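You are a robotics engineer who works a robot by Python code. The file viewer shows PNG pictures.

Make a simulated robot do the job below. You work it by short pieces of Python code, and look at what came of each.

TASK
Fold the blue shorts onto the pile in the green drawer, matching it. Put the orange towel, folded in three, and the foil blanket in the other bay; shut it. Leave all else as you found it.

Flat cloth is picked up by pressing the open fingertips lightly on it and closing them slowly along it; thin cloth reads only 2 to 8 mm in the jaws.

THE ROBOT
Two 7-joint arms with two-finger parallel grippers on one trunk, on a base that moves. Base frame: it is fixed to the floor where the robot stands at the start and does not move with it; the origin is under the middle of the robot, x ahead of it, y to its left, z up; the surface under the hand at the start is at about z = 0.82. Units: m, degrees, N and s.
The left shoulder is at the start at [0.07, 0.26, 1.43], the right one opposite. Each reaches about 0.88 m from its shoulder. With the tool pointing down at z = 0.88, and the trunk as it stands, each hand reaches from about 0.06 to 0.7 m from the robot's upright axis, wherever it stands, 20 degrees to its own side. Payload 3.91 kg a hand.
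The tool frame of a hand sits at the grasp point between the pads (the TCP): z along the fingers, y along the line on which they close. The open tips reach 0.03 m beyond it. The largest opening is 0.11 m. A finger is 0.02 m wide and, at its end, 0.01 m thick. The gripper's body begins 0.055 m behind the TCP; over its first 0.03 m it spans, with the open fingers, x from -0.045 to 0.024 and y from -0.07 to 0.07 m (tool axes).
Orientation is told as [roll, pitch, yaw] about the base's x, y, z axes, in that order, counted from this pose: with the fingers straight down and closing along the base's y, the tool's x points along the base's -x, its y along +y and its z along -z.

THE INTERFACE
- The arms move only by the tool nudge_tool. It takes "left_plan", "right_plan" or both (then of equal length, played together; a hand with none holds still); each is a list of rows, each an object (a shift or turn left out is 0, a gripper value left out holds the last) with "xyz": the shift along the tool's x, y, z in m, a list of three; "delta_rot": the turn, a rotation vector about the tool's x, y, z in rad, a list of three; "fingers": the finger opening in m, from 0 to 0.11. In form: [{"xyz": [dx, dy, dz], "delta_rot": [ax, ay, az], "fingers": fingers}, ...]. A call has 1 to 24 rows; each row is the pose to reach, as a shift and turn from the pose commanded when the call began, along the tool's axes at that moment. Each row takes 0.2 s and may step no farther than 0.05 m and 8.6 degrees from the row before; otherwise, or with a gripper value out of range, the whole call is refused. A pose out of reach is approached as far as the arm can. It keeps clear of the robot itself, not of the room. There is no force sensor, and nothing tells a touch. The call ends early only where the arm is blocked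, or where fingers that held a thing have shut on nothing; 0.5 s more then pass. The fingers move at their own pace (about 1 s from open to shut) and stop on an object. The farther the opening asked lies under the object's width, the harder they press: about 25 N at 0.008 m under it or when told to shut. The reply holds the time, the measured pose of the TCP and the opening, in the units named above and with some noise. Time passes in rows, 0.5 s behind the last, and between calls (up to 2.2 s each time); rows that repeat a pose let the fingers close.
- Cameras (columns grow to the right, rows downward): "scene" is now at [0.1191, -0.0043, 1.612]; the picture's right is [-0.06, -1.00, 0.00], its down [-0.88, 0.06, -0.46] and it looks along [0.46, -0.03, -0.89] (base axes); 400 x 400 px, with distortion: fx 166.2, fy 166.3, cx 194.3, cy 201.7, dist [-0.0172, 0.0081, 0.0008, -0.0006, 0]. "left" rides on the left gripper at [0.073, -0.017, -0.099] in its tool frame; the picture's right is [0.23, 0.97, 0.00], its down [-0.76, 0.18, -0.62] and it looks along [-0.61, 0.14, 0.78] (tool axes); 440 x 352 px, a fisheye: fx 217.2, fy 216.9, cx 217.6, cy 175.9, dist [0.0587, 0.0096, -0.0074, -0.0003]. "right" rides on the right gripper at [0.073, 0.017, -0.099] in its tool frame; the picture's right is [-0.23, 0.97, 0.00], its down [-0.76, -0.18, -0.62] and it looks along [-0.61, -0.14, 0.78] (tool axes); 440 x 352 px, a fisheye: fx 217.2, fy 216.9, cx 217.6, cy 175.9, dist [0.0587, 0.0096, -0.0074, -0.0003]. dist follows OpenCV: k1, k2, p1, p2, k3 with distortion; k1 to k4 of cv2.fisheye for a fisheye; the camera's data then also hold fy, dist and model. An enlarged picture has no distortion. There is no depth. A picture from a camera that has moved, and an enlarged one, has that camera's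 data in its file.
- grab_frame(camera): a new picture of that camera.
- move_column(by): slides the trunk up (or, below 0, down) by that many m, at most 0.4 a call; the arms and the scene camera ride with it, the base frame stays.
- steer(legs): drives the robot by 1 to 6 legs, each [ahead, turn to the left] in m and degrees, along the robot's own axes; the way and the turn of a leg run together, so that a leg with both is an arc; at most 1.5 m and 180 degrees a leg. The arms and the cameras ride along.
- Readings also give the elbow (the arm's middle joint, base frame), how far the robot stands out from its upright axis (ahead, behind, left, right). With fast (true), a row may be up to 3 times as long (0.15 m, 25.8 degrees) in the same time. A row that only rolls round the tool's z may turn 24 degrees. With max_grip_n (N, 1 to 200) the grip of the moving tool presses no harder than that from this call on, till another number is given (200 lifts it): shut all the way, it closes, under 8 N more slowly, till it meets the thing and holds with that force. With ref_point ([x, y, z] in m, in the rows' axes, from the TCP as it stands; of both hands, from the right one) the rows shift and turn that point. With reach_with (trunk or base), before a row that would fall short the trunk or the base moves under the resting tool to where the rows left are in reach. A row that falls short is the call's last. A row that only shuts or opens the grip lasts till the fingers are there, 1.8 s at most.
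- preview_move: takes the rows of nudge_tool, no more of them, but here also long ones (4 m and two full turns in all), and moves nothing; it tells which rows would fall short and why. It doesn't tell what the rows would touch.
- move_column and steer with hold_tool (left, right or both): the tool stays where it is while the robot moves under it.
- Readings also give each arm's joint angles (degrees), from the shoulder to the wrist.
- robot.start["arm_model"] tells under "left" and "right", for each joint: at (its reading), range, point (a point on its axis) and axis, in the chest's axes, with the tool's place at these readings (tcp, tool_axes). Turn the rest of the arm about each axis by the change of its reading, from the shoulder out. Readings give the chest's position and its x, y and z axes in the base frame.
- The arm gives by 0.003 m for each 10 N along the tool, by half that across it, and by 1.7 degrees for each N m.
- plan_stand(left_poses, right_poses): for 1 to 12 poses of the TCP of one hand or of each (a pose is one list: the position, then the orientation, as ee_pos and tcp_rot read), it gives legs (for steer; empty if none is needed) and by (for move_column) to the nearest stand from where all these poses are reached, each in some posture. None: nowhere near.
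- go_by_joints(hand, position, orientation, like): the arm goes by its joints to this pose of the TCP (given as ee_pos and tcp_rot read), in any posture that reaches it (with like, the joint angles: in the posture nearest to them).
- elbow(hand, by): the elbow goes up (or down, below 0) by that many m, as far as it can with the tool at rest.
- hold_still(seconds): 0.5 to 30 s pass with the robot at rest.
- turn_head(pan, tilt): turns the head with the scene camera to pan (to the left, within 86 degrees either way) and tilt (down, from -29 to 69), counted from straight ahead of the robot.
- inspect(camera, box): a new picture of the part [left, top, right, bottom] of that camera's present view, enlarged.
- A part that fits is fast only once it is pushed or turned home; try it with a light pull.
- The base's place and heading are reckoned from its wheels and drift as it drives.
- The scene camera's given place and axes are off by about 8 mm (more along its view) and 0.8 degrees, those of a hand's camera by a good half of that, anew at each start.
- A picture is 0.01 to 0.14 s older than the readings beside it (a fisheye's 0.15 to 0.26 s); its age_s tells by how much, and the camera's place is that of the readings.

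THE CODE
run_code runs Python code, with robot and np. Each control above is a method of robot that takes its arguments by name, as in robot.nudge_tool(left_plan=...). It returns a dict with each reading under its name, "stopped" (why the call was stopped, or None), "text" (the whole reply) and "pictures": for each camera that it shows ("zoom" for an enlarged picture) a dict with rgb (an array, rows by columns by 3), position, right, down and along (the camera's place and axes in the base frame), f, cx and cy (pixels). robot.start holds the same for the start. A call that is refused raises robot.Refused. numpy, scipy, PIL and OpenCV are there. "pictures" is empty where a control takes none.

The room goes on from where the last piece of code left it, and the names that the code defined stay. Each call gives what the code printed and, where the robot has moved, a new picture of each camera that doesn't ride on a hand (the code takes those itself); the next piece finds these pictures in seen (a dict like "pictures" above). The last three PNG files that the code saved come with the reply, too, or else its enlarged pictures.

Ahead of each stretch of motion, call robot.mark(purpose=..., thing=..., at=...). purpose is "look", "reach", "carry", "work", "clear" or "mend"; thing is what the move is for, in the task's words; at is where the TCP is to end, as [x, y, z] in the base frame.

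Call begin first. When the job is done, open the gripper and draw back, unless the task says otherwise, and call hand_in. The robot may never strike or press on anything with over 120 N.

Request:
begin()

```text
The code runs in /workdir/runs/start0.
time: 0.0
left_ee_pos: [0.557, 0.3011, 1.0212]
left_tcp_rot: [0.0, 0.1, 0.1]
left_opening: 0.11
left_joint angles: [81.2, 34.1, -104.6, 81.1, -69.6, -4.2, 137.3]
left_elbow: [0.395, 0.447, 1.372]
right_ee_pos: [0.6174, -0.2074, 1.0318]
right_tcp_rot: [0.0, 0.0, 0.0]
right_opening: 0.11
right_joint angles: [37.2, -6.5, 7.2, 72.4, -27.1, -111.1, 23.7]
right_elbow: [0.322, -0.221, 1.149]
trunk travel left (down, up): [-0.94, 0.0]
robot x, y, heading: [0.0035, 0.001, -0.1]
stands out: [0.67, 0.28, 0.53, 0.32]
chest position: [0.0003, 0.0001, 1.4299]
chest axes: [[1.0, 0.0, -0.0002], [0.0, 1.0, -0.0001], [0.0002, 0.0001, 1.0]]
head pan, tilt: [-3.6, 62.3]
at 0 s; pictures: scene
```

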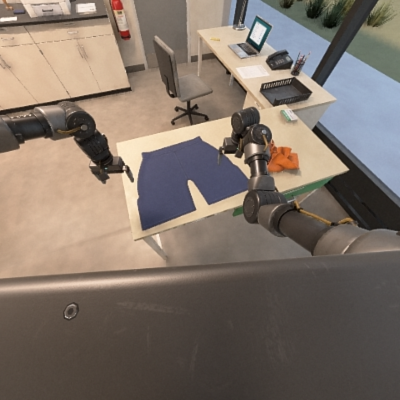

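```python
import numpy as np, cv2
from PIL import Image
print(robot.start.keys())
print(robot.start['text'] if 'text' in robot.start else '')
print(robot.start['arm_model'])
r=robot.inspect(camera='scene',box=[100,80,360,280])
print(r['text'])
z=r['pictures']['zoom']
print({k:v for k,v in z.items() if k!='rgb'}, z['rgb'].shape)
Image.fromarray(z['rgb']).save('z.png')
for c in ['left','right']:
    r=robot.grab_frame(camera=c)
    p=r['pictures'][c]
    print({k:v for k,v in p.items() if k!='rgb'})
    Image.fromarray(p['rgb']).resize((880,704),Image.LANCZOS).save(c+'.png')
```

```text
dict_keys(['stopped', 'text', 'time', 'left_ee_pos', 'left_tcp_rot', 'left_opening', 'left_joint angles', 'left_elbow', 'right_ee_pos', 'right_tcp_rot', 'right_opening', 'right_joint angles', 'right_elbow', 'trunk travel left (down, up)', 'robot x, y, heading', 'stands out', 'chest position', 'chest axes', 'head pan, tilt', 'pictures', 'arm_model'])
time: 0.0
left_ee_pos: [0.557, 0.3011, 1.0212]
left_tcp_rot: [0.0, 0.1, 0.1]
left_opening: 0.11
left_joint angles: [81.2, 34.1, -104.6, 81.1, -69.6, -4.2, 137.3]
left_elbow: [0.395, 0.447, 1.372]
right_ee_pos: [0.6174, -0.2074, 1.0318]
right_tcp_rot: [0.0, 0.0, 0.0]
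right_opening: 0.11
right_joint angles: [37.2, -6.5, 7.2, 72.4, -27.1, -111.1, 23.7]
right_elbow: [0.322, -0.221, 1.149]
trunk travel left (down, up): [-0.94, 0.0]
robot x, y, heading: [0.0035, 0.001, -0.1]
stands out: [0.67, 0.28, 0.53, 0.32]
chest position: [0.0003, 0.0001, 1.4299]
chest axes: [[1.0, 0.0, -0.0002], [0.0, 1.0, -0.0001], [0.0002, 0.0001, 1.0]]
head pan, tilt: [-3.6, 62.3]
{'left': {'at': [81.2, 34.1, -104.61, 81.13, -69.62, -4.22, 137.27], 'range': [[-66.0, 170.0], [-23.0, 147.0], [-147.0, 147.0], [2.0, 144.0], [-84.0, 84.0], [-115.0, 115.0], [-172.0, 172.0]], 'point': [[0.0697, 0.1876, 0.0001], [0.0697, 0.26, 0.0001], [0.1626, 0.3236, -0.0142], [0.3948, 0.4473, -0.058], [0.5609, 0.3046, -0.141], [0.5567, 0.3008, -0.2184], [0.5566, 0.3008, -0.2734]], 'axis': [[0.0, -1.0, -0.0001], [0.1527, -0.0001, 0.9883], [-0.8184, -0.5606, 0.1264], [-0.2876, 0.209, -0.9347], [-0.7318, -0.6775, 0.0737], [-0.6793, 0.7339, 0.0006], [0.0005, -0.0003, 1.0]], 'slides': [False, False, False, False, False, False, False], 'tcp': [0.5566, 0.3009, -0.4084], 'tool_axes': [[-1.0, -0.001, 0.0005], [-0.001, 1.0, 0.0003], [-0.0005, 0.0003, -1.0]]}, 'right': {'at': [37.15, -6.45, 7.17, 72.37, -27.14, -111.14, 23.68], 'range': [[-66.0, 170.0], [-23.0, 147.0], [-147.0, 147.0], [2.0, 144.0], [-84.0, 84.0], [-115.0, 115.0], [-172.0, 172.0]], 'point': [[0.0697, -0.1879, 0.0001], [0.0697, -0.2603, 0.0001], [0.1379, -0.2475, -0.0898], [0.3216, -0.2216, -0.2813], [0.5508, -0.2367, -0.2358], [0.617, -0.2076, -0.2079], [0.617, -0.2076, -0.2629]], 'axis': [[0.0, -1.0, -0.0001], [-0.7969, 0.0001, -0.6041], [0.6003, 0.1125, -0.7918], [-0.0322, -0.9859, -0.1644], [0.3301, 0.1448, -0.9328], [0.4017, -0.9158, 0.0], [-0.0001, 0.0, -1.0]], 'slides': [False, False, False, False, False, False, False], 'tcp':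 [0.617, -0.2076, -0.3979], 'tool_axes': [[-1.0, 0.0, 0.0001], [0.0, 1.0, 0.0], [-0.0001, 0.0, -1.0]]}}
1.52 times; it has an f, cx and cy of its own
{'position': array([ 0.1191, -0.0043,  1.612 ]), 'right': array([-6.36e-02, -9.98e-01,  1.00e-04]), 'down': array([-0.8837,  0.0563, -0.4647]), 'along': array([ 0.4637, -0.0297, -0.8855]), 'f': 253.1, 'cx': 144.7, 'cy': 233.5, 'age_s': 0.019} (400, 400, 3)
{'position': array([0.4835, 0.2842, 1.1202]), 'right': array([-2.276e-01,  9.738e-01,  2.000e-04]), 'down': array([0.7626, 0.1781, 0.6218]), 'along': array([ 0.6054,  0.1417, -0.7832]), 'f': 217.2, 'cx': 217.6, 'cy': 175.9, 'fy': 216.9, 'dist': array([ 0.0587,  0.0096, -0.0074, -0.0003]), 'model': 'fisheye', 'age_s': 0.248}
{'position': array([ 0.5445, -0.1911,  1.1301]), 'right': array([ 2.277e-01,  9.738e-01, -9.000e-04]), 'down': array([ 0.7623, -0.1777,  0.6223]), 'along': array([ 0.6058, -0.1424, -0.7828]), 'f': 217.2, 'cx': 217.6, 'cy': 175.9, 'fy': 216.9, 'dist': array([ 0.0587,  0.0096, -0.0074, -0.0003]), 'model': 'fisheye', 'age_s': 0.186}
at 0 s; pictures: z.png, left.png, right.png
```

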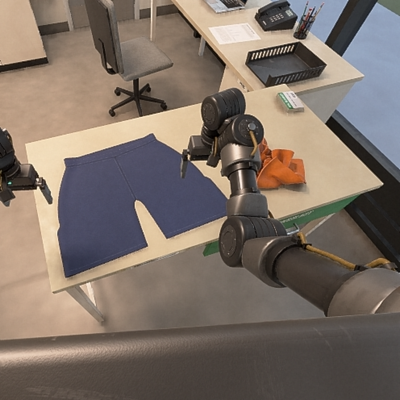

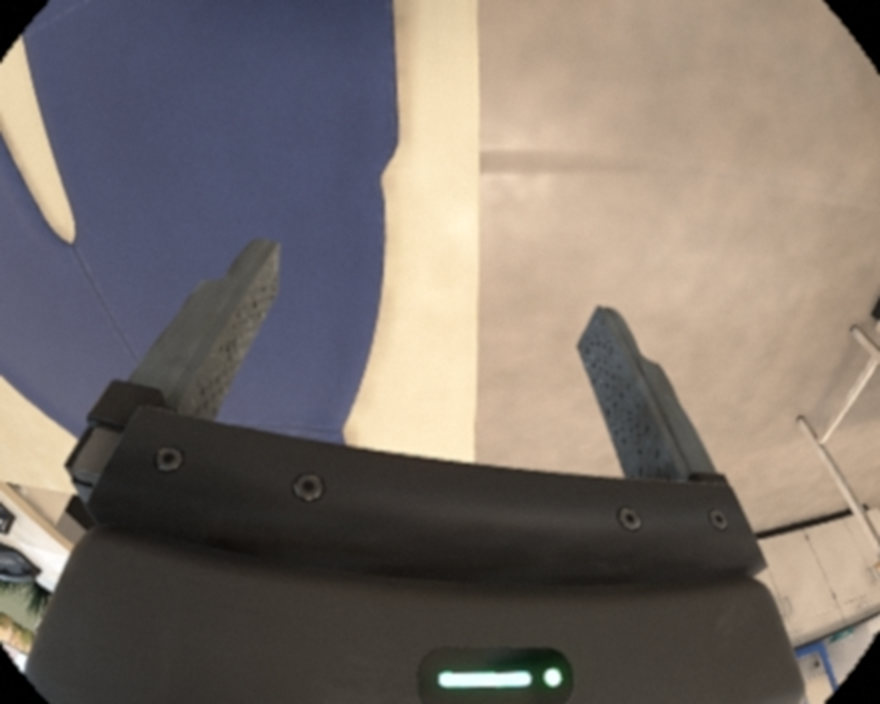

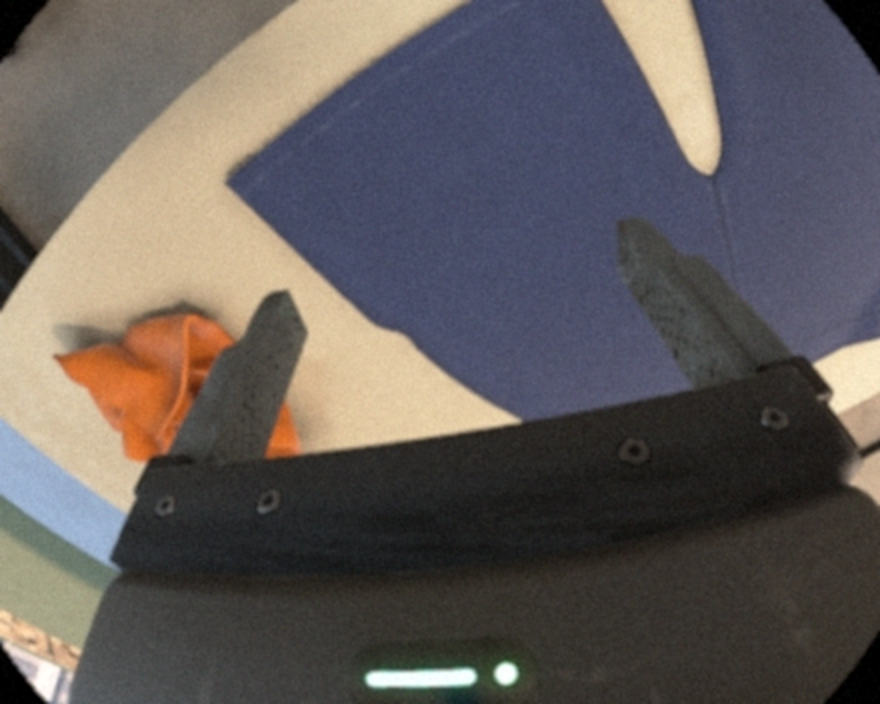

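```python
def save(p,name,s=2):
    im=Image.fromarray(p['rgb']); im=im.resize((int(im.width*s),int(im.height*s)),Image.LANCZOS); im.save(name)
def ray(p,u,v):
    fx=p['f']; fy=p.get('fy',fx)
    K=np.array([[fx,0,p['cx']],[0,fy,p['cy']],[0,0,1.]])
    pt=np.array([[[u,v]]],float)
    if p.get('model')=='fisheye':
        x,y=cv2.fisheye.undistortPoints(pt,K,np.array(p['dist'],float))[0,0]
    elif 'dist' in p and p['dist'] is not None:
        x,y=cv2.undistortPoints(pt,K,np.array(p['dist'],float))[0,0]
    else:
        x,y=(u-p['cx'])/fx,(v-p['cy'])/fy
    d=x*np.array(p['right'])+y*np.array(p['down'])+np.array(p['along'])
    return np.array(p['position'],float),d/np.linalg.norm(d)
def onz(p,u,v,z):
    o,d=ray(p,u,v); return o+d*(z-o[2])/d[2]
def proj(p,P):
    P=np.atleast_2d(np.array(P,float))-np.array(p['position'])
    c=np.stack([P@np.array(p['right']),P@np.array(p['down']),P@np.array(p['along'])],1)
    fx=p['f']; fy=p.get('fy',fx)
    if p.get('model')=='fisheye':
        r=np.hypot(c[:,0],c[:,1]); th=np.arctan2(r,c[:,2]); k=p['dist']
        td=th*(1+k[0]*th**2+k[1]*th**4+k[2]*th**6+k[3]*th**8)
        s=td/np.maximum(r,1e-9)
        return np.stack([fx*c[:,0]*s+p['cx'],fy*c[:,1]*s+p['cy']],1)
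    x=c[:,0]/c[:,2]; y=c[:,1]/c[:,2]
    if 'dist' in p and p['dist'] is not None:
        k1,k2,p1,p2,k3=p['dist']; r2=x*x+y*y; R=1+k1*r2+k2*r2**2+k3*r2**3
        x,y=x*R+2*p1*x*y+p2*(r2+2*x*x), y*R+p1*(r2+2*y*y)+2*p2*x*y
    return np.stack([fx*x+p['cx'],fy*y+p['cy']],1)
def tri(obs):
    A=np.zeros((3,3));b=np.zeros(3)
    for p,u,v in obs:
        o,d=ray(p,u,v); M=np.eye(3)-np.outer(d,d); A+=M; b+=M@o
    X=np.linalg.solve(A,b)
    res=[np.linalg.norm(np.cross(X-ray(p,u,v)[0],ray(p,u,v)[1])) for p,u,v in obs]
    return X,np.round(res,4)
def ortho(p,z,x0,x1,y0,y1,res=0.001,name=None,grid=0.05):
    # top-down: up=+x, left=+y
    xs=np.arange(x1,x0,-res); ys=np.arange(y1,y0,-res)
    X,Y=np.meshgrid(xs,ys,indexing='ij')
    P=np.stack([X.ravel(),Y.ravel(),np.full(X.size,z)],1)
    uv=proj(p,P).astype(np.float32)
    behind=((P-np.array(p['position']))@np.array(p['along']))<0.01
    uv[behind]=-10
    im=cv2.remap(p['rgb'],uv[:,0].reshape(X.shape),uv[:,1].reshape(X.shape),cv2.INTER_CUBIC)
    raw=im.copy()
    if grid:
        ov=im.copy()
        for x in np.arange(np.ceil(x0/grid)*grid,x1,grid):
            r=int(round((x1-x)/res)); cv2.line(ov,(0,r),(im.shape[1],r),(0,255,255),1)
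        for y in np.arange(np.ceil(y0/grid)*grid,y1,grid):
            c=int(round((y1-y)/res)); cv2.line(ov,(c,0),(c,im.shape[0]),(0,255,255),1)
        im=cv2.addWeighted(im,0.75,ov,0.25,0)
        for x in np.arange(np.ceil(x0/grid)*grid,x1,grid):
            r=int(round((x1-x)/res)); cv2.putText(im,'%.2f'%x,(2,r-2),0,0.4,(255,0,0),1)
        for y in np.arange(np.ceil(y0/grid)*grid,y1,grid):
            c=int(round((y1-y)/res)); cv2.putText(im,'%.2f'%y,(c-14,12),0,0.4,(255,0,0),1)
    if name: Image.fromarray(im).save(name)
    return raw
def zoom(box,name=None,cam='scene',s=2):
    z=robot.inspect(camera=cam,box=box)['pictures']['zoom']
    if name: save(z,name,s)
    return z
S0=robot.grab_frame(camera='scene')['pictures']['scene']
L0=robot.grab_frame(camera='left')['pictures']['left']
R0=robot.grab_frame(camera='right')['pictures']['right']
zA=zoom([120,120,260,260],'a.png')
zB=zoom([255,95,355,215],'b.png')
zC=zoom([265,95,315,135],'c.png')
```

```text
at 0 s; pictures: a.png, b.png, c.png
```

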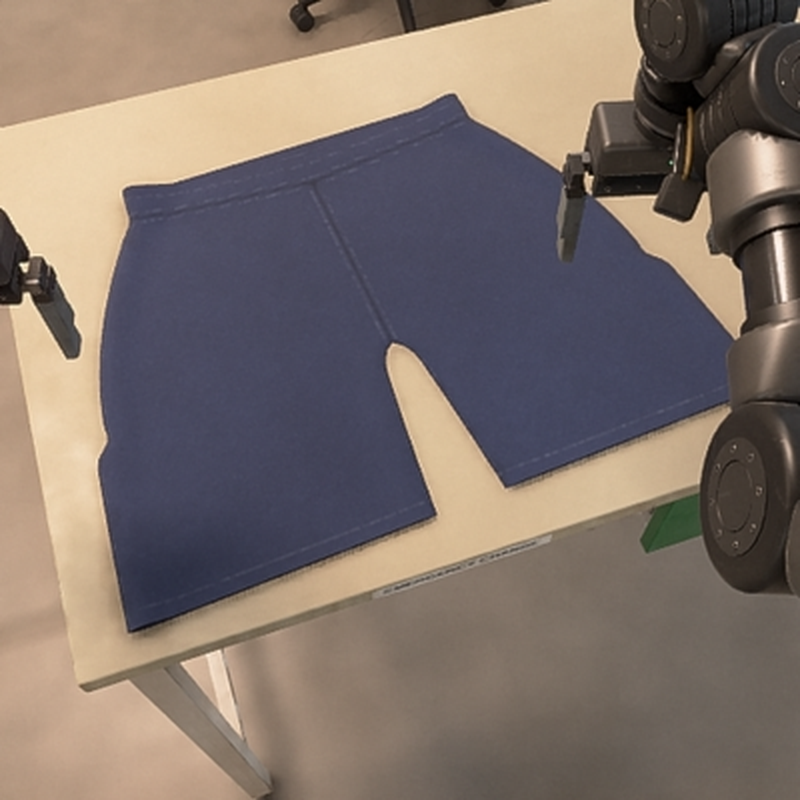

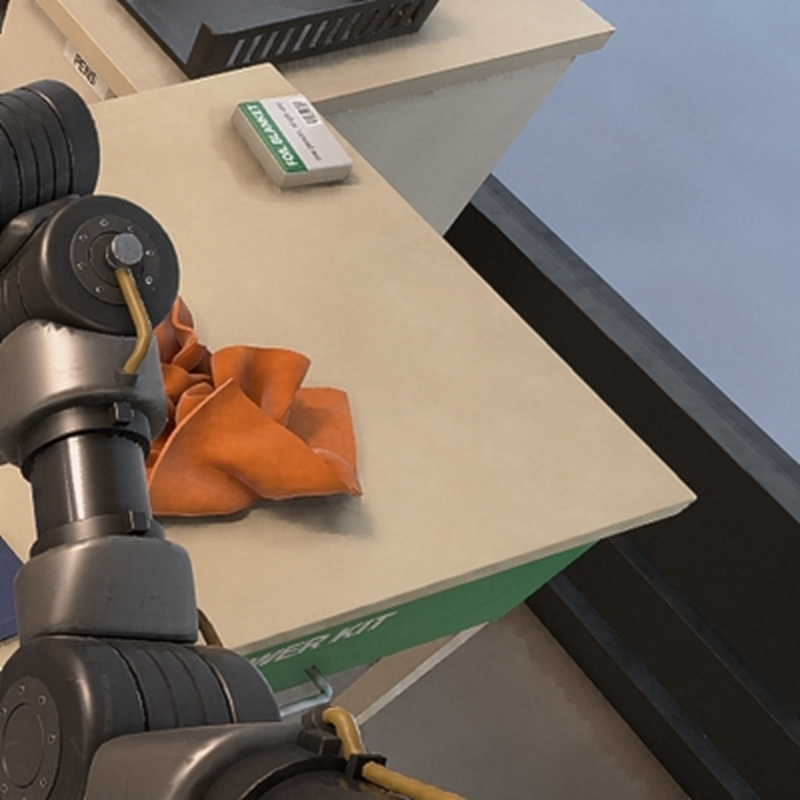

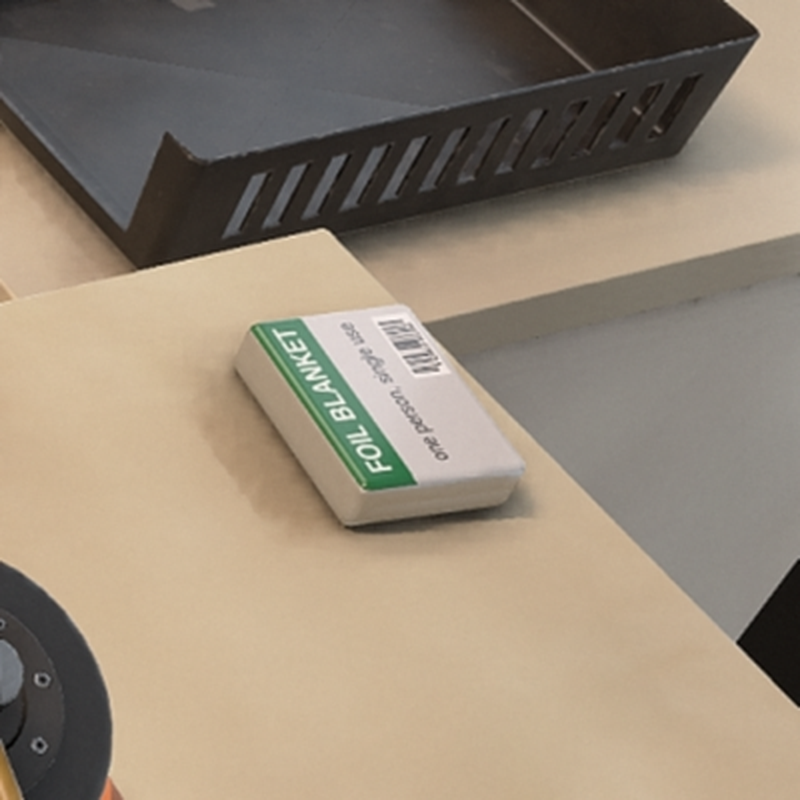

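```python
# crotch apex, hem corner
X,res=tri([(zA,393/2,343/2),(L0,73/2,243/2),(R0,711/2,176/2)]);print(X,res)
X,res=tri([(L0,73/2,243/2),(R0,711/2,176/2)]);print(X,res)
X,res=tri([(zA,105/2,442/2),(L0,383/2,177/2)]);print(X,res)
zW=zoom([100,80,360,280])
ortho(zW,0.82,0.15,1.15,-0.95,0.45,res=0.0014,name='a.png',grid=0.1)
for n,(p,u,v) in dict(nl=(zA,80/2,686/2),nr=(zB,696/2,497/2),fr=(zB,270/2,63/2),fl=(zW,25,143)).items():
    print(n,onz(p,u,v,0.82))
```

```text
[ 0.66517698 -0.00331528  0.82766257] [0.0083 0.0043 0.0059]
[6.62624245e-01 5.09314679e-04 8.24870540e-01] [0.0022 0.0022]
[0.56876868 0.26795414 0.83835194] [0.0017 0.0017]
nl [0.34432318 0.27267669 0.82      ]
nr [ 0.69464531 -0.98260505  0.82      ]
fr [ 1.35376418 -0.80320612  0.82      ]
fl [1.01059582 0.46047079 0.82      ]
at 0 s; pictures: a.png
```

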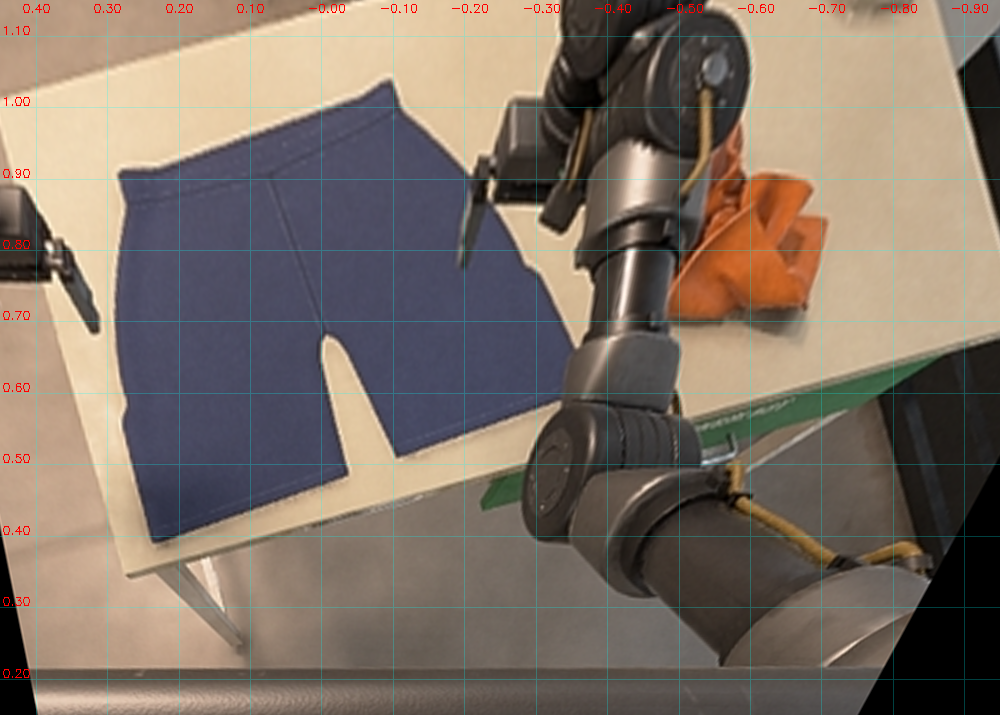

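```python
O=np.array([0.344,0.273]); TH=np.radians(15.6)
U=np.array([np.cos(TH),np.sin(TH)]); V=np.array([-np.sin(TH),np.cos(TH)])
def T(P): 
    P=np.array(P,float); d=P[:2]-O; return np.round(np.array([d@U,d@V,*P[2:]]),3)
def W(u,v,z=None):
    p=O+u*U+v*V
    return p if z is None else np.array([p[0],p[1],z])
for uv in [(525,605),(745,800)]: print('frame',T(onz(zB,uv[0]/2,uv[1]/2,0)))
print('leg',T(onz(zA,262/2,795/2,0)))
for uv in [(250,325),(402,305),(525,468),(365,490)]: print('foil',T(onz(zC,uv[0]/2,uv[1]/2,0.845)))
for uv in [(234,366),(345,527),(506,503)]: print('foil b',T(onz(zC,uv[0]/2,uv[1]/2,0.82)))
for uv in [(128,632),(437,515),(506,488),(393,343),(123,187),(455,94),(105,442),(645,251)]: print('shorts',T(onz(zA,uv[0]/2,uv[1]/2,0.825)))
zz=zoom([0,0,400,300],'a.png',s=2.5)
zz=zoom([200,150,400,300],'b.png')
zz=zoom([180,200,240,240],'c.png')
import os
print(os.listdir('.'))
```

```text
frame [ 0.21 -1.98 -0.  ]
frame [-0.21  -2.062  0.   ]
leg [ 0.025 -0.037  0.   ]
foil [ 0.601 -1.197  0.845]
foil [ 0.59  -1.273  0.845]
foil [ 0.472 -1.257  0.845]
foil [ 0.482 -1.18   0.845]
foil b [ 0.606 -1.205  0.82 ]
foil b [ 0.489 -1.188  0.82 ]
foil b [ 0.479 -1.268  0.82 ]
shorts [ 0.032 -0.049  0.825]
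shorts [ 0.048 -0.338  0.825]
shorts [ 0.053 -0.408  0.825]
shorts [ 0.243 -0.36   0.825]
shorts [ 0.543 -0.142  0.825]
shorts [ 0.56  -0.543  0.825]
shorts [ 0.225 -0.064  0.825]
shorts [ 0.268 -0.652  0.825]
['now.json', '.link', '.new', 'a.png', '.mark', 'c.png', '.shown', 'z.png', 'printed.txt', 'left.png', 'pics', 'b.png', 'right.png']
at 0 s; pictures: a.png, b.png, c.png
```

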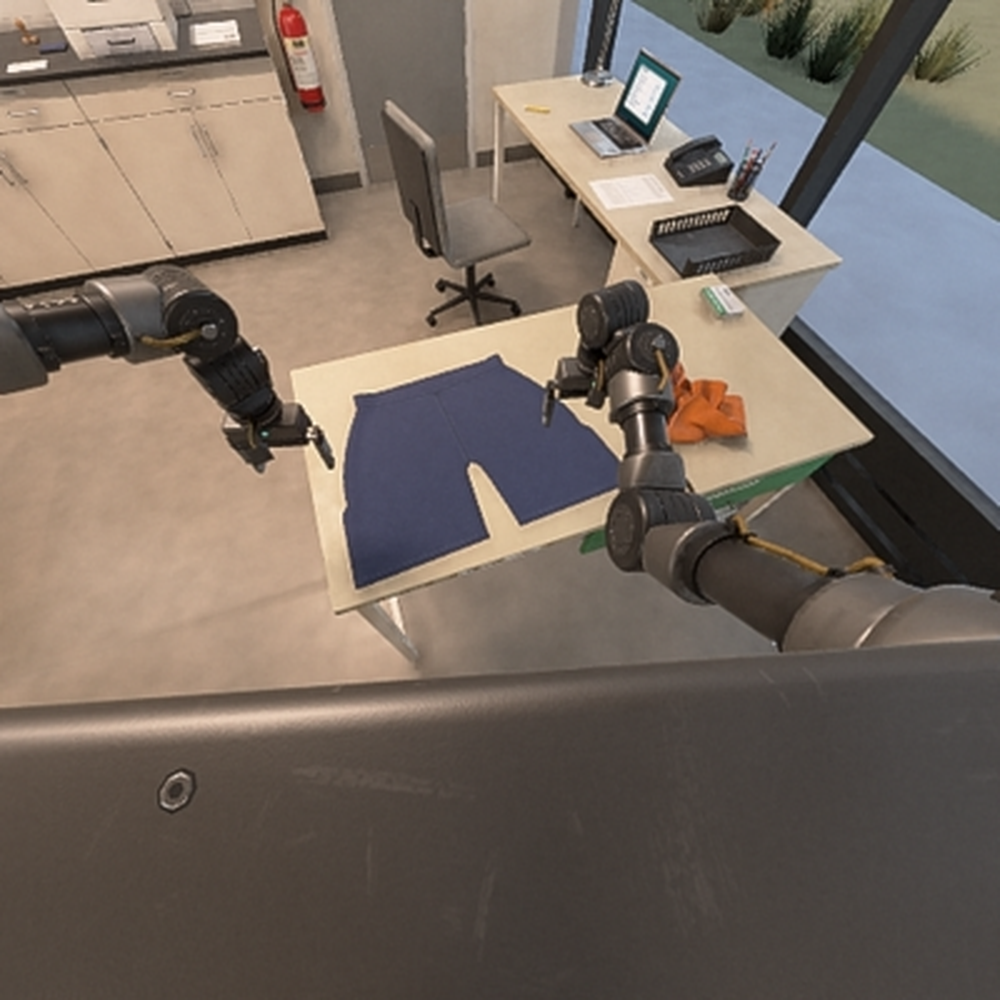

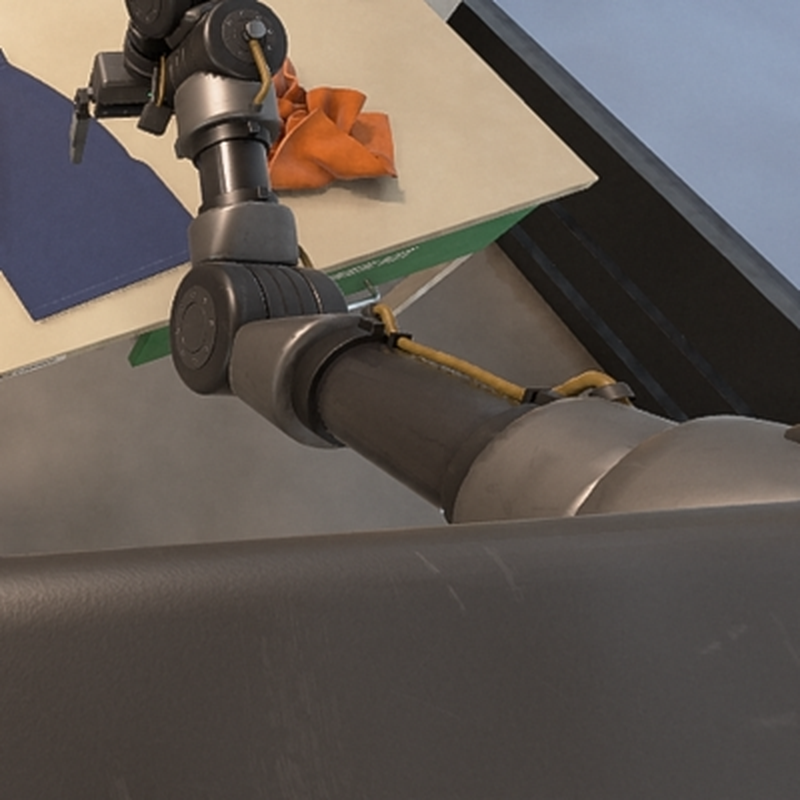

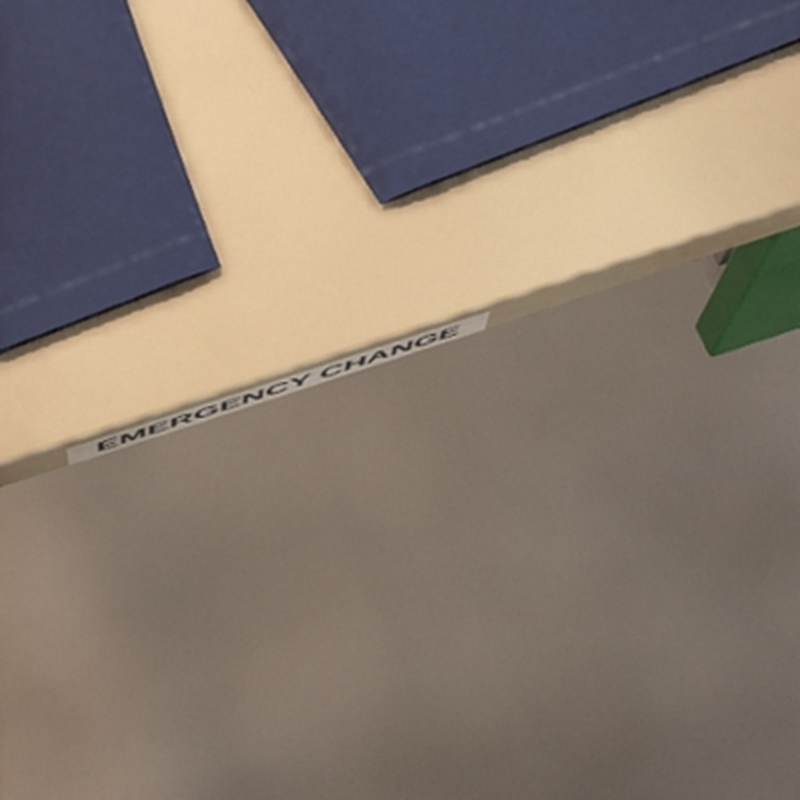

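```python
from scipy.spatial.transform import Rotation as Rot, Slerp
from scipy.optimize import least_squares
AM=robot.start['arm_model']
R0m=np.diag([-1.,1,-1])
def rpy2R(rpy): return Rot.from_euler('xyz',rpy,degrees=True).as_matrix()@R0m
def R2rpy(R): return Rot.from_matrix(R@R0m.T).as_euler('xyz',degrees=True)
def rod(a,t):
    K=np.array([[0,-a[2],a[1]],[a[2],0,-a[0]],[-a[1],a[0],0]]); return np.eye(3)+np.sin(t)*K+(1-np.cos(t))*K@K
AMn={h:dict(at=np.array(AM[h]['at']),rng=np.array(AM[h]['range']),pt=np.array(AM[h]['point']),ax=np.array([np.array(a)/np.linalg.norm(a) for a in AM[h]['axis']]),tcp=np.array(AM[h]['tcp']),R=np.array(AM[h]['tool_axes']).T) for h in AM}
def fk(h,q,full=False):
    m=AMn[h]; R=np.eye(3); t=np.zeros(3); pts=[]; axs=[]
    for i in range(7):
        pts.append(R@m['pt'][i]+t); axs.append(R@m['ax'][i])
        Ri=rod(m['ax'][i],np.radians(q[i]-m['at'][i])); ti=m['pt'][i]-Ri@m['pt'][i]
        t=R@ti+t; R=R@Ri
    p=R@m['tcp']+t
    if full: return p,R@m['R'],np.array(pts),np.array(axs)
    return p,R@m['R']
def ik(h,p,R,q0,it=60,center=0.0):
    m=AMn[h]; q=np.array(q0,float); lo=m['rng'][:,0]+2; hi=m['rng'][:,1]-2
    for k in range(it):
        pc,Rc,pts,axs=fk(h,q,True)
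        e=np.r_[p-pc,0.3*Rot.from_matrix(R@Rc.T).as_rotvec()]
        if np.linalg.norm(e)<3e-4 and (center==0 or k>6): break
        J=np.vstack([np.cross(axs,pc-pts).T,0.3*axs.T])
        free=np.ones(7,bool)
        for _ in range(3):
            Jf=J*free
            Jp=Jf.T@np.linalg.inv(Jf@Jf.T+1e-4*np.eye(6))
            dq=Jp@e
            if center and k<6:
                g=-((q-(lo+hi)/2)/((hi-lo)/2))**5*center*free
                dq=dq+(np.eye(7)-Jp@Jf)@g
            bad=((q<=lo)&(dq<0))|((q>=hi)&(dq>0))
            if not (bad&free).any(): break
            free&=~bad
        dq=np.degrees(dq)*free; s=max(1,np.abs(dq).max()/15)
        q=np.clip(q+dq/s,lo,hi)
    pc,Rc=fk(h,q)
    return q,np.linalg.norm(p-pc),np.degrees(Rot.from_matrix(R@Rc.T).magnitude())
def Rz(a): return rod(np.array([0,0,1.]),np.radians(a))
def chest(x,y,hd,z): return np.array([x,y,z]),Rz(hd)
def iks(h,P,R,ch,n=12,seed=0,q0=None):
    c,Rc=ch; p=Rc.T@(np.array(P)-c); Rl=Rc.T@R; m=AMn[h]; rs=np.random.RandomState(seed); out=[]
    for k in range(n):
        qi=q0 if (k==0 and q0 is not None) else m['rng'][:,0]+(0.15+0.7*rs.rand(7))*(m['rng'][:,1]-m['rng'][:,0])
        q,ep,er=ik(h,p,Rl,qi)
        if ep<0.002 and er<1:
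            mg=np.minimum(q-m['rng'][:,0],m['rng'][:,1]-q).min(); out.append((mg,q))
    out.sort(key=lambda a:-a[0]); return out
ST=dict(robot.start)
def upd(r):
    global ST
    for k,v in r.items():
        if k not in('pictures','text'): ST[k]=v
    return r
def cur(h): return np.array(ST[h+'_ee_pos'],float),rpy2R(ST[h+'_tcp_rot'])
def curchest(): return np.array(ST['chest position']),np.array(ST['chest axes']).T
def axes(zdir,ydir):
    z=np.array(zdir,float); z/=np.linalg.norm(z); y=np.array(ydir,float); y-=z*(y@z); y/=np.linalg.norm(y)
    return np.stack([np.cross(y,z),y,z],1)
for h in AM: print(h,np.round(fk(h,AMn[h]['at'])[0],3), np.round(fk(h,np.array([0,0,0,0,0,0,0.]),True)[2],3))
U3=np.r_[U,0];V3=np.r_[V,0];Z3=np.array([0,0,1.])
for dz in [0.2,0.3,0.4]:
  for yaw in [0,-20,-35]:
    for pit in [0,25]:
      for sg in [1,-1]:
        zd=Rz(yaw)@U3*np.cos(np.radians(pit))-Z3*np.sin(np.radians(pit))
        R=axes(zd,sg*Z3); o=[]
        for u in [-0.05,-0.25,-0.47]:
            s=iks('right',W(u,-0.86,0.72),R,chest(0,0,0,1.43-dz),n=6)
            o.append(int(s[0][0]) if s else None)
        print(dz,yaw,pit,sg,o)
```

```text
left [ 0.557  0.301 -0.408] [[ 0.07   0.188  0.   ]
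 [ 0.07   0.26   0.   ]
 [ 0.07   0.26  -0.113]
 [ 0.101  0.26  -0.378]
 [ 0.07   0.26  -0.61 ]
 [ 0.07   0.26  -0.688]
 [ 0.07   0.26  -0.743]]
right [ 0.617 -0.208 -0.398] [[ 0.07  -0.188  0.   ]
 [ 0.07  -0.26   0.   ]
 [ 0.07  -0.26  -0.113]
 [ 0.101 -0.26  -0.378]
 [ 0.07  -0.26  -0.61 ]
 [ 0.07  -0.26  -0.688]
 [ 0.07  -0.26  -0.743]]
0.2 0 0 1 [12, 7, None]
0.2 0 0 -1 [24, 28, None]
0.2 0 25 1 [24, 6, 4]
0.2 0 25 -1 [57, 42, 27]
0.2 -20 0 1 [40, 42, 31]
0.2 -20 0 -1 [46, 30, 20]
0.2 -20 25 1 [32, 38, 17]
0.2 -20 25 -1 [68, 39, 16]
0.2 -35 0 1 [30, 32, 30]
0.2 -35 0 -1 [47, 27, 14]
0.2 -35 25 1 [25, 31, 14]
0.2 -35 25 -1 [64, 38, 16]
0.3 0 0 1 [6, 4, 5]
0.3 0 0 -1 [60, 19, 21]
0.3 0 25 1 [11, 6, 4]
0.3 0 25 -1 [63, 30, 13]
0.3 -20 0 1 [39, 37, 16]
0.3 -20 0 -1 [51, 18, 8]
0.3 -20 25 1 [23, 14, 2]
0.3 -20 25 -1 [52, 27, 9]
0.3 -35 0 1 [24, 31, 20]
0.3 -35 0 -1 [44, 18, 7]
0.3 -35 25 1 [22, 19, 5]
0.3 -35 25 -1 [48, 26, 8]
0.4 0 0 1 [3, 2, 3]
0.4 0 0 -1 [55, 5, 10]
0.4 0 25 1 [3, 4, 3]
0.4 0 25 -1 [49, 20, 7]
0.4 -20 0 1 [46, 24, 8]
0.4 -20 0 -1 [48, 5, 4]
0.4 -20 25 1 [18, 2, None]
0.4 -20 25 -1 [39, 13, 5]
0.4 -35 0 1 [26, 32, 9]
0.4 -35 0 -1 [42, 8, 4]
0.4 -35 25 1 [15, 2, None]
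0.4 -35 25 -1 [35, 9, 4]
at 0 s; pictures: none, as the robot has not moved
```

```python
CMD={h:list(cur(h))+[0.11] for h in ['left','right']}
def sync(hs=('left','right')):
    for h in hs: CMD[h][0],CMD[h][1]=cur(h)
def status():
    for h in ['left','right']:
        p,R=cur(h); print(h,'T',T(p),'W',np.round(p,3),'rpy',ST[h+'_tcp_rot'],'open',ST[h+'_opening'],'err',np.round((p-CMD[h][0])*1000,1),round(np.degrees(Rot.from_matrix(R@CMD[h][1].T).magnitude()),1),'q',ST[h+'_joint angles'],'elbT',T(ST[h+'_elbow']))
    b=ST['robot x, y, heading']; print('base',b,T(b[:2]),'chest z',ST['chest position'][2],'out',ST['stands out'],'t',ST['time'],'stopped',ST['stopped'])
def dense(start,wps,round_r=0.03,m=400):
    pts=[start]+[list(w) for w in wps]
    for i in range(1,len(pts)):
        pts[i]=list(pts[i])+[None]*(3-len(pts[i]))
        for k in range(3):
            if pts[i][k] is None: pts[i][k]=pts[i-1][k]
        pts[i][0]=np.array(pts[i][0],float)
    return pts
def path(h,wps,v=0.04,w=7.5,n=None,start=None,smooth=0.0,ease=True):
    pts=dense(start or CMD[h],wps)
    cost=[max(np.linalg.norm(b[0]-a[0])/v,np.degrees(Rot.from_matrix(b[1]@a[1].T).magnitude())/w,1e-3) for a,b in zip(pts[:-1],pts[1:])]
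    cs=np.r_[0,np.cumsum(cost)]; tot=cs[-1]
    if n is None: n=max(1,int(np.ceil(tot+(1 if ease and tot>2 else 0))))
    if ease and n>=4:
        wt=np.ones(n); wt[0]=wt[-1]=0.5; s=np.cumsum(wt)/wt.sum()*tot
    else: s=np.arange(1,n+1)/n*tot
    s=np.clip(s,0,tot)
    sl=Slerp(cs,Rot.from_matrix([p[1] for p in pts])); P=np.array([p[0] for p in pts]); F=[p[2] for p in pts]
    def pos(x): return np.array([np.interp(x,cs,P[:,k]) for k in range(3)])
    out=[]
    for x in s:
        hw=min(smooth,x,tot-x)
        p=np.mean([pos(x+d) for d in np.linspace(-hw,hw,9)],0)
        out.append([p,sl(x).as_matrix(),float(np.interp(x,cs,F))])
    return out
def rel(h,rows):
    p0,R0_,_=CMD[h]
    return [dict(xyz=[float(a) for a in R0_.T@(p-p0)],delta_rot=[float(a) for a in Rot.from_matrix(R0_.T@R).as_rotvec()],fingers=float(np.clip(f,0,0.11))) for p,R,f in rows]
def preview(L=None,R=None):
    kw={}
    for h,rows in (('left',L),('right',R)):
        if rows:
            idx=np.unique(np.round(np.linspace(0,len(rows)-1,min(24,len(rows)))).astype(int))
            kw[h+'_plan']=rel(h,[rows[i] for i in idx])
    r=robot.preview_move(**kw); print(r['text'][:1500]); return r
def play(L=None,R=None,quiet=False,**kw):
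    n=max(len(L or []),len(R or []))
    if L: L=L+[L[-1]]*(n-len(L))
    if R: R=R+[R[-1]]*(n-len(R))
    k=int(np.ceil(n/24)); cuts=np.round(np.linspace(0,n,k+1)).astype(int)
    for a,b in zip(cuts[:-1],cuts[1:]):
        args=dict(kw)
        for h,rows in (('left',L),('right',R)):
            if rows: args[h+'_plan']=rel(h,rows[a:b])
        r=upd(robot.nudge_tool(**args))
        for h,rows in (('left',L),('right',R)):
            if rows: CMD[h]=[np.array(rows[b-1][0]),rows[b-1][1],rows[b-1][2]]
        extra=[l for l in r['text'].split('\n') if l.split(':')[0] not in r]
        if extra: print('NOTE',extra)
        if r['stopped']:
            print('STOPPED',r['stopped']); status(); return r
    if not quiet: status()
    return r
def sim(h,rows,ch=None,q=None,every=3):
    c,Rc=ch or curchest(); q=np.array(ST[h+'_joint angles'] if q is None else q,float); m=AMn[h]
    for i,(p,R,f) in enumerate(rows):
        q,ep,er=ik(h,Rc.T@(p-c),Rc.T@R,q,center=0.05)
        if i%every==0 or i==len(rows)-1 or ep>0.003:
            print(i,np.round(q),'mg',round(np.minimum(q-m['rng'][:,0],m['rng'][:,1]-q).min()),round(ep,3),round(er,1),'elb',T(Rc@fk(h,q,True)[2][3]+c))
    return q
def grab(c,name=None,s=2):
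    p=robot.grab_frame(camera=c)['pictures'][c]
    if name: save(p,name,s)
    return p
def handleR(pit,yaw):
    p=np.radians(pit); yv=-(np.sin(p)*U3+np.cos(p)*Z3); f=np.cos(p)*U3-np.sin(p)*Z3
    return axes(np.cos(np.radians(yaw))*f+np.sin(np.radians(yaw))*V3,yv)
RH=handleR(25,-12)
pre=W(-0.045,-0.87,0.72)-0.13*RH[:,2]
print(T(pre),pre,R2rpy(RH))
rows=path('right',[(pre+[0,0,0.22],RH,0.06)])
print(len(rows)); q=sim('right',rows); preview(R=rows)
rows2=path('right',[(W(-0.045,-0.87,0.72),RH),(W(-0.45,-0.87,0.72),RH)],start=[pre,RH,0.06])
sim('right',rows2,ch=chest(0,0,0,1.21),q=q)
```

```text
[-0.16  -0.843  0.774] [ 0.4163494  -0.58201173  0.7737398 ] [-65.48143079   5.04092494  94.69602118]
17
0 [  35.   -5.    6.   76.  -28. -111.   21.] mg 4 0.0 0.0 elb [-0.165 -0.474  1.14 ]
3 [  24.    1.    6.   93.  -35. -106.    8.] mg 9 0.0 0.0 elb [-0.235 -0.5    1.097]
6 [ 12.  10.   8. 106. -41. -93.  -4.] mg 22 0.0 0.0 elb [-0.322 -0.538  1.073]
9 [ -2.  33.  -0. 112. -31. -67.  -7.] mg 32 0.0 0.0 elb [-0.445 -0.644  1.112]
12 [-20.  48.  -2. 110.  -7. -37. -27.] mg 34 0.0 0.0 elb [-0.537 -0.695  1.18 ]
15 [-32.  54.   4.  97.   1.  -3. -40.] mg 34 0.0 0.0 elb [-0.579 -0.71   1.225]
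16 [-33.  54.   4.  94.   2.   3. -42.] mg 33 0.0 0.0 elb [-0.581 -0.712  1.23 ]
right hand would fall short: row 2, 3, 4, 5, 6, 7, 8, 9, 10, 11, 12, 13, 14, 15, 16, 17 (row 2: the arm would meet the robot's body; short by 0.026 m and 7.0 degrees; another posture of the arm reaches the last pose; with reach_with the robot looks for a place from which the rows are in reach)
0 [-28.  54.   1.  91.   0.   3. -43.] mg 38 0.0 0.0 elb [-0.565 -0.713  0.998]
3 [ -2.  47. -12.  71.  -6.   6. -49.] mg 64 0.0 0.0 elb [-0.461 -0.708  0.947]
6 [-24.  51.  -3.  79.   1.  12. -45.] mg 42 0.0 0.0 elb [-0.551 -0.706  0.98 ]
9 [-42.  51.   5.  80.   8.  23. -43.] mg 24 0.0 0.0 elb [-0.618 -0.689  1.016]
12 [-54.  48.  11.  74.  12.  37. -42.] mg 12 0.0 0.0 elb [-0.663 -0.663  1.039]
14 [-57.  45.  13.  68.  13.  46. -42.] mg 9 0.0 0.0 elb [-0.677 -0.649  1.043]
at 0 s; pictures: scene
```

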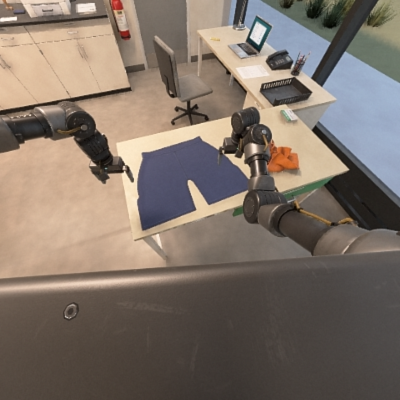

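```python
def jsim(h,q1,n=8):
    c,Rc=curchest(); q0=np.array(ST[h+'_joint angles'])
    for s in np.linspace(0,1,n+1):
        p,R,pts,_=fk(h,q0+(np.array(q1)-q0)*s,True)
        print(round(s,2),'tcp',T(Rc@p+c),'tip',T(Rc@(p+0.03*R[:,2])+c),'elb',T(Rc@pts[3]+c))
jsim('right',q)
p0,Rr,_=CMD['right']
for mid in [np.array([0.60,-0.36,1.02]),np.array([0.58,-0.45,1.02])]:
    Rm=Slerp([0,1],Rot.from_matrix([Rr,RH]))(0.2).as_matrix()
    rows=path('right',[(mid,Rm,0.1),(pre+[0,0,0.22],RH,0.06)],smooth=1.5)
    print(len(rows)); preview(R=rows)
```

```text
0.0 tcp [ 0.135 -0.536  1.033] tip [ 0.135 -0.536  1.003] elb [-0.154 -0.47   1.149]
0.12 tcp [ 0.101 -0.603  0.965] tip [ 0.105 -0.605  0.935] elb [-0.211 -0.506  1.112]
0.25 tcp [ 0.056 -0.673  0.917] tip [ 0.063 -0.678  0.888] elb [-0.275 -0.54   1.088]
0.38 tcp [ 0.005 -0.74   0.891] tip [ 0.014 -0.748  0.863] elb [-0.342 -0.571  1.08 ]
0.5 tcp [-0.046 -0.798  0.887] tip [-0.034 -0.81   0.862] elb [-0.408 -0.602  1.087]
0.62 tcp [-0.09  -0.84   0.902] tip [-0.074 -0.855  0.881] elb [-0.468 -0.63   1.107]
0.75 tcp [-0.123 -0.863  0.929] tip [-0.103 -0.878  0.912] elb [-0.519 -0.658  1.14 ]
0.88 tcp [-0.145 -0.864  0.962] tip [-0.121 -0.876  0.948] elb [-0.557 -0.685  1.182]
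1.0 tcp [-0.16  -0.843  0.994] tip [-0.134 -0.849  0.981] elb [-0.581 -0.712  1.23 ]
17
right hand would fall short: row 2, 3, 4, 5, 6, 7, 8, 9, 10, 11, 12, 13, 14, 15, 16, 17 (row 2: the arm would meet the robot's body; short by 0.007 m and 1.0 degrees; another posture of the arm reaches the last pose; with reach_with the robot looks for a place from which the rows are in reach)
20
right hand would fall short: row 2, 3, 4, 5, 6, 7, 8, 9, 10, 11, 12, 13, 14, 15, 16, 17, 18, 19, 20 (row 2: the arm would meet the robot's body; short by 0.014 m and 1.0 degrees; another posture of the arm reaches the last pose; with reach_with the robot looks for a place from which the rows are in reach)
at 0 s; pictures: scene
```

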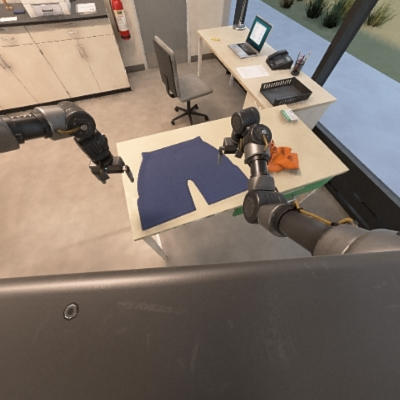

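```python
robot.mark(purpose='reach',thing='green drawer handle',at=[float(a) for a in pre])
try:
    r=upd(robot.go_by_joints(hand='right',position=[float(a) for a in pre+[0,0,0.22]],orientation=[float(a) for a in R2rpy(RH)],like=[float(a) for a in q]))
    sync(['right']); print(r['text'])
    status()
except robot.Refused as e: print('refused',e)
```

```text
time: 3.2
left_ee_pos: [0.5571, 0.301, 1.0212]
left_tcp_rot: [0.0, 0.1, 0.1]
left_opening: 0.11
left_joint angles: [81.2, 34.1, -104.6, 81.1, -69.6, -4.2, 137.2]
left_elbow: [0.395, 0.447, 1.372]
right_ee_pos: [0.416, -0.5819, 0.9931]
right_tcp_rot: [-65.6, 5.2, 94.7]
right_opening: 0.11
right_joint angles: [-33.3, 54.4, 3.7, 94.3, 2.4, 2.7, -42.3]
right_elbow: [-0.024, -0.569, 1.23]
trunk travel left (down, up): [-0.94, 0.0]
robot x, y, heading: [0.0035, 0.001, -0.1]
stands out: [0.62, 0.28, 0.52, 0.69]
chest position: [0.0002, -0.0003, 1.4297]
chest axes: [[1.0, 0.0001, -0.0001], [-0.0001, 1.0, 0.0002], [0.0001, -0.0002, 1.0]]
head pan, tilt: [-3.6, 62.3]
left T [ 0.213 -0.03   1.021] W [0.557 0.301 1.021] rpy [0.0, 0.1, 0.1] open 0.11 err [ 0.1 -0.1  0. ] 0.0 q [81.2, 34.1, -104.6, 81.1, -69.6, -4.2, 137.2] elbT [0.096 0.154 1.372]
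right T [-0.161 -0.843  0.993] W [ 0.416 -0.582  0.993] rpy [-65.6, 5.2, 94.7] open 0.11 err [0. 0. 0.] 0.0 q [-33.3, 54.4, 3.7, 94.3, 2.4, 2.7, -42.3] elbT [-0.581 -0.712  1.23 ]
base [0.0035, 0.001, -0.1] [-0.401 -0.17 ] chest z 1.4297 out [0.62, 0.28, 0.52, 0.69] t 3.2 stopped None
at 3 s; pictures: scene
```

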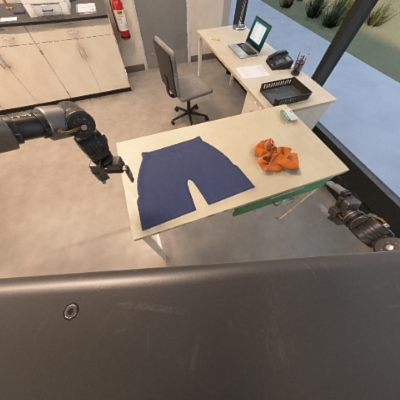

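```python
zH1=zoom([225,165,345,235],'a.png')
zT1=zoom([245,130,310,185],'b.png')
zS1=zoom([120,120,270,250])
R1=grab('right','c.png')
```

```text
at 3 s; pictures: a.png, b.png, c.png
```

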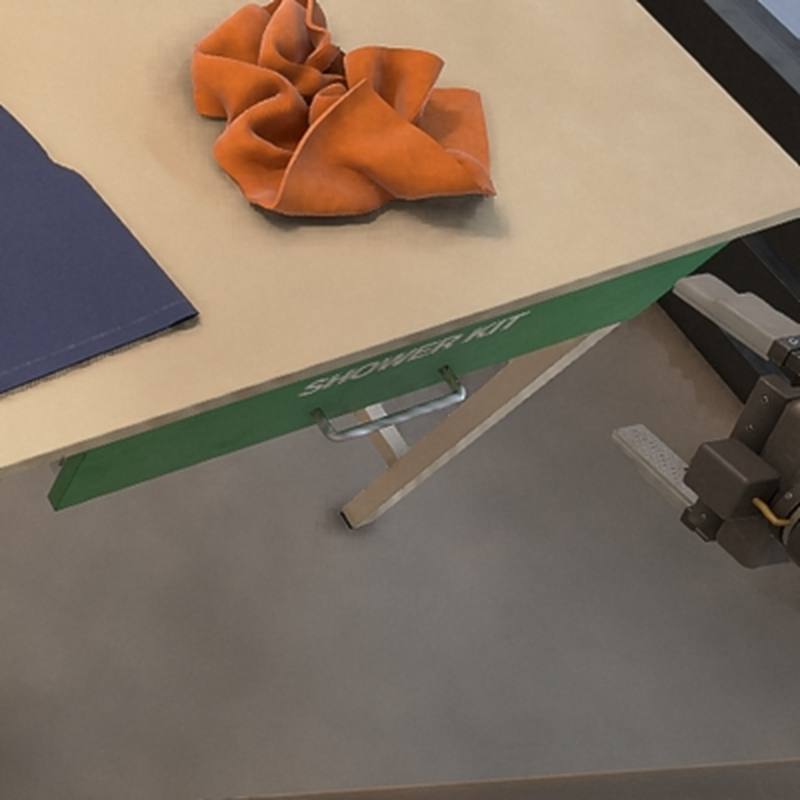

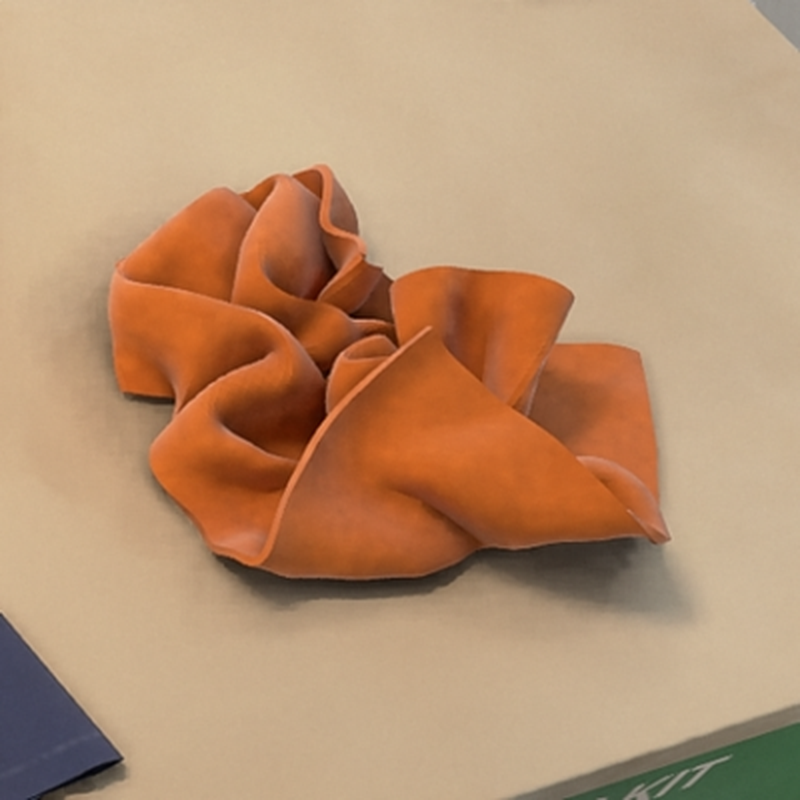

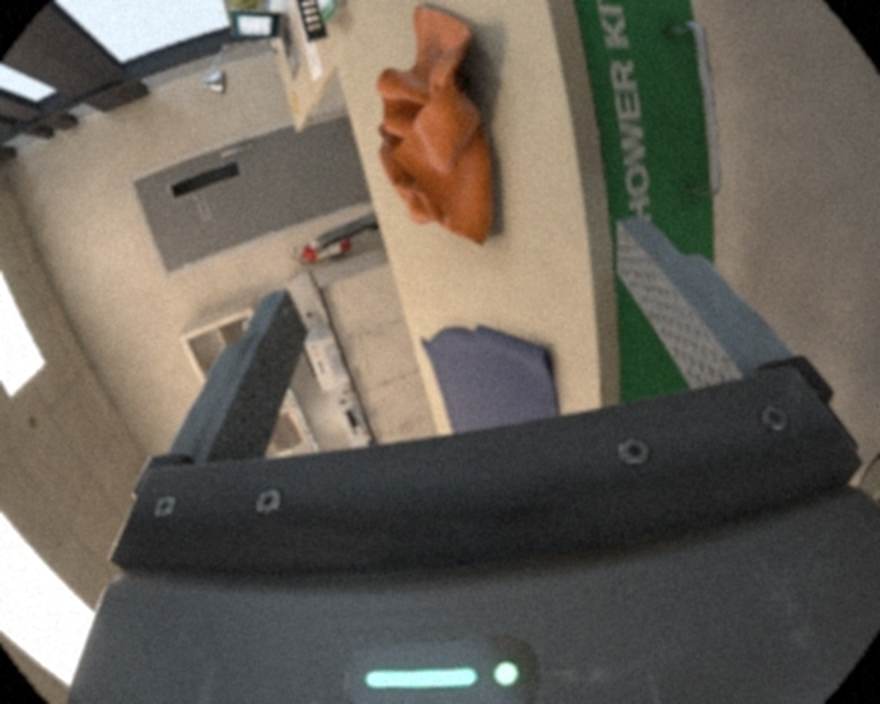

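```python
print(T(tri([(zH1,446/2,370/2),(R1,676/2,30/2)])[0]),T(tri([(zH1,317/2,413/2),(R1,682/2,186/2)])[0]))
r=upd(robot.move_column(by=-0.24,hold_tool='left')); sync(); status()
R2=grab('right','c.png')
zH2=zoom([240,150,380,250],'a.png')
```

```text
[-0.005 -0.973  0.682] [-0.001 -0.832  0.687]
left T [ 0.213 -0.031  1.022] W [0.557 0.301 1.022] rpy [0.0, 0.1, 0.1] open 0.11 err [0. 0. 0.] 0.0 q [111.5, 35.5, -108.0, 92.4, -84.2, 17.2, 145.1] elbT [0.08  0.168 1.3  ]
right T [-0.16  -0.843  0.754] W [ 0.417 -0.582  0.754] rpy [-65.7, 5.1, 94.5] open 0.11 err [0. 0. 0.] 0.0 q [-33.3, 54.4, 3.8, 94.4, 2.3, 2.6, -42.1] elbT [-0.581 -0.712  0.989]
base [0.0035, 0.001, -0.1] [-0.401 -0.17 ] chest z 1.1892 out [0.61, 0.28, 0.53, 0.69] t 7.3 stopped None
at 7 s; pictures: scene, c.png, a.png
```

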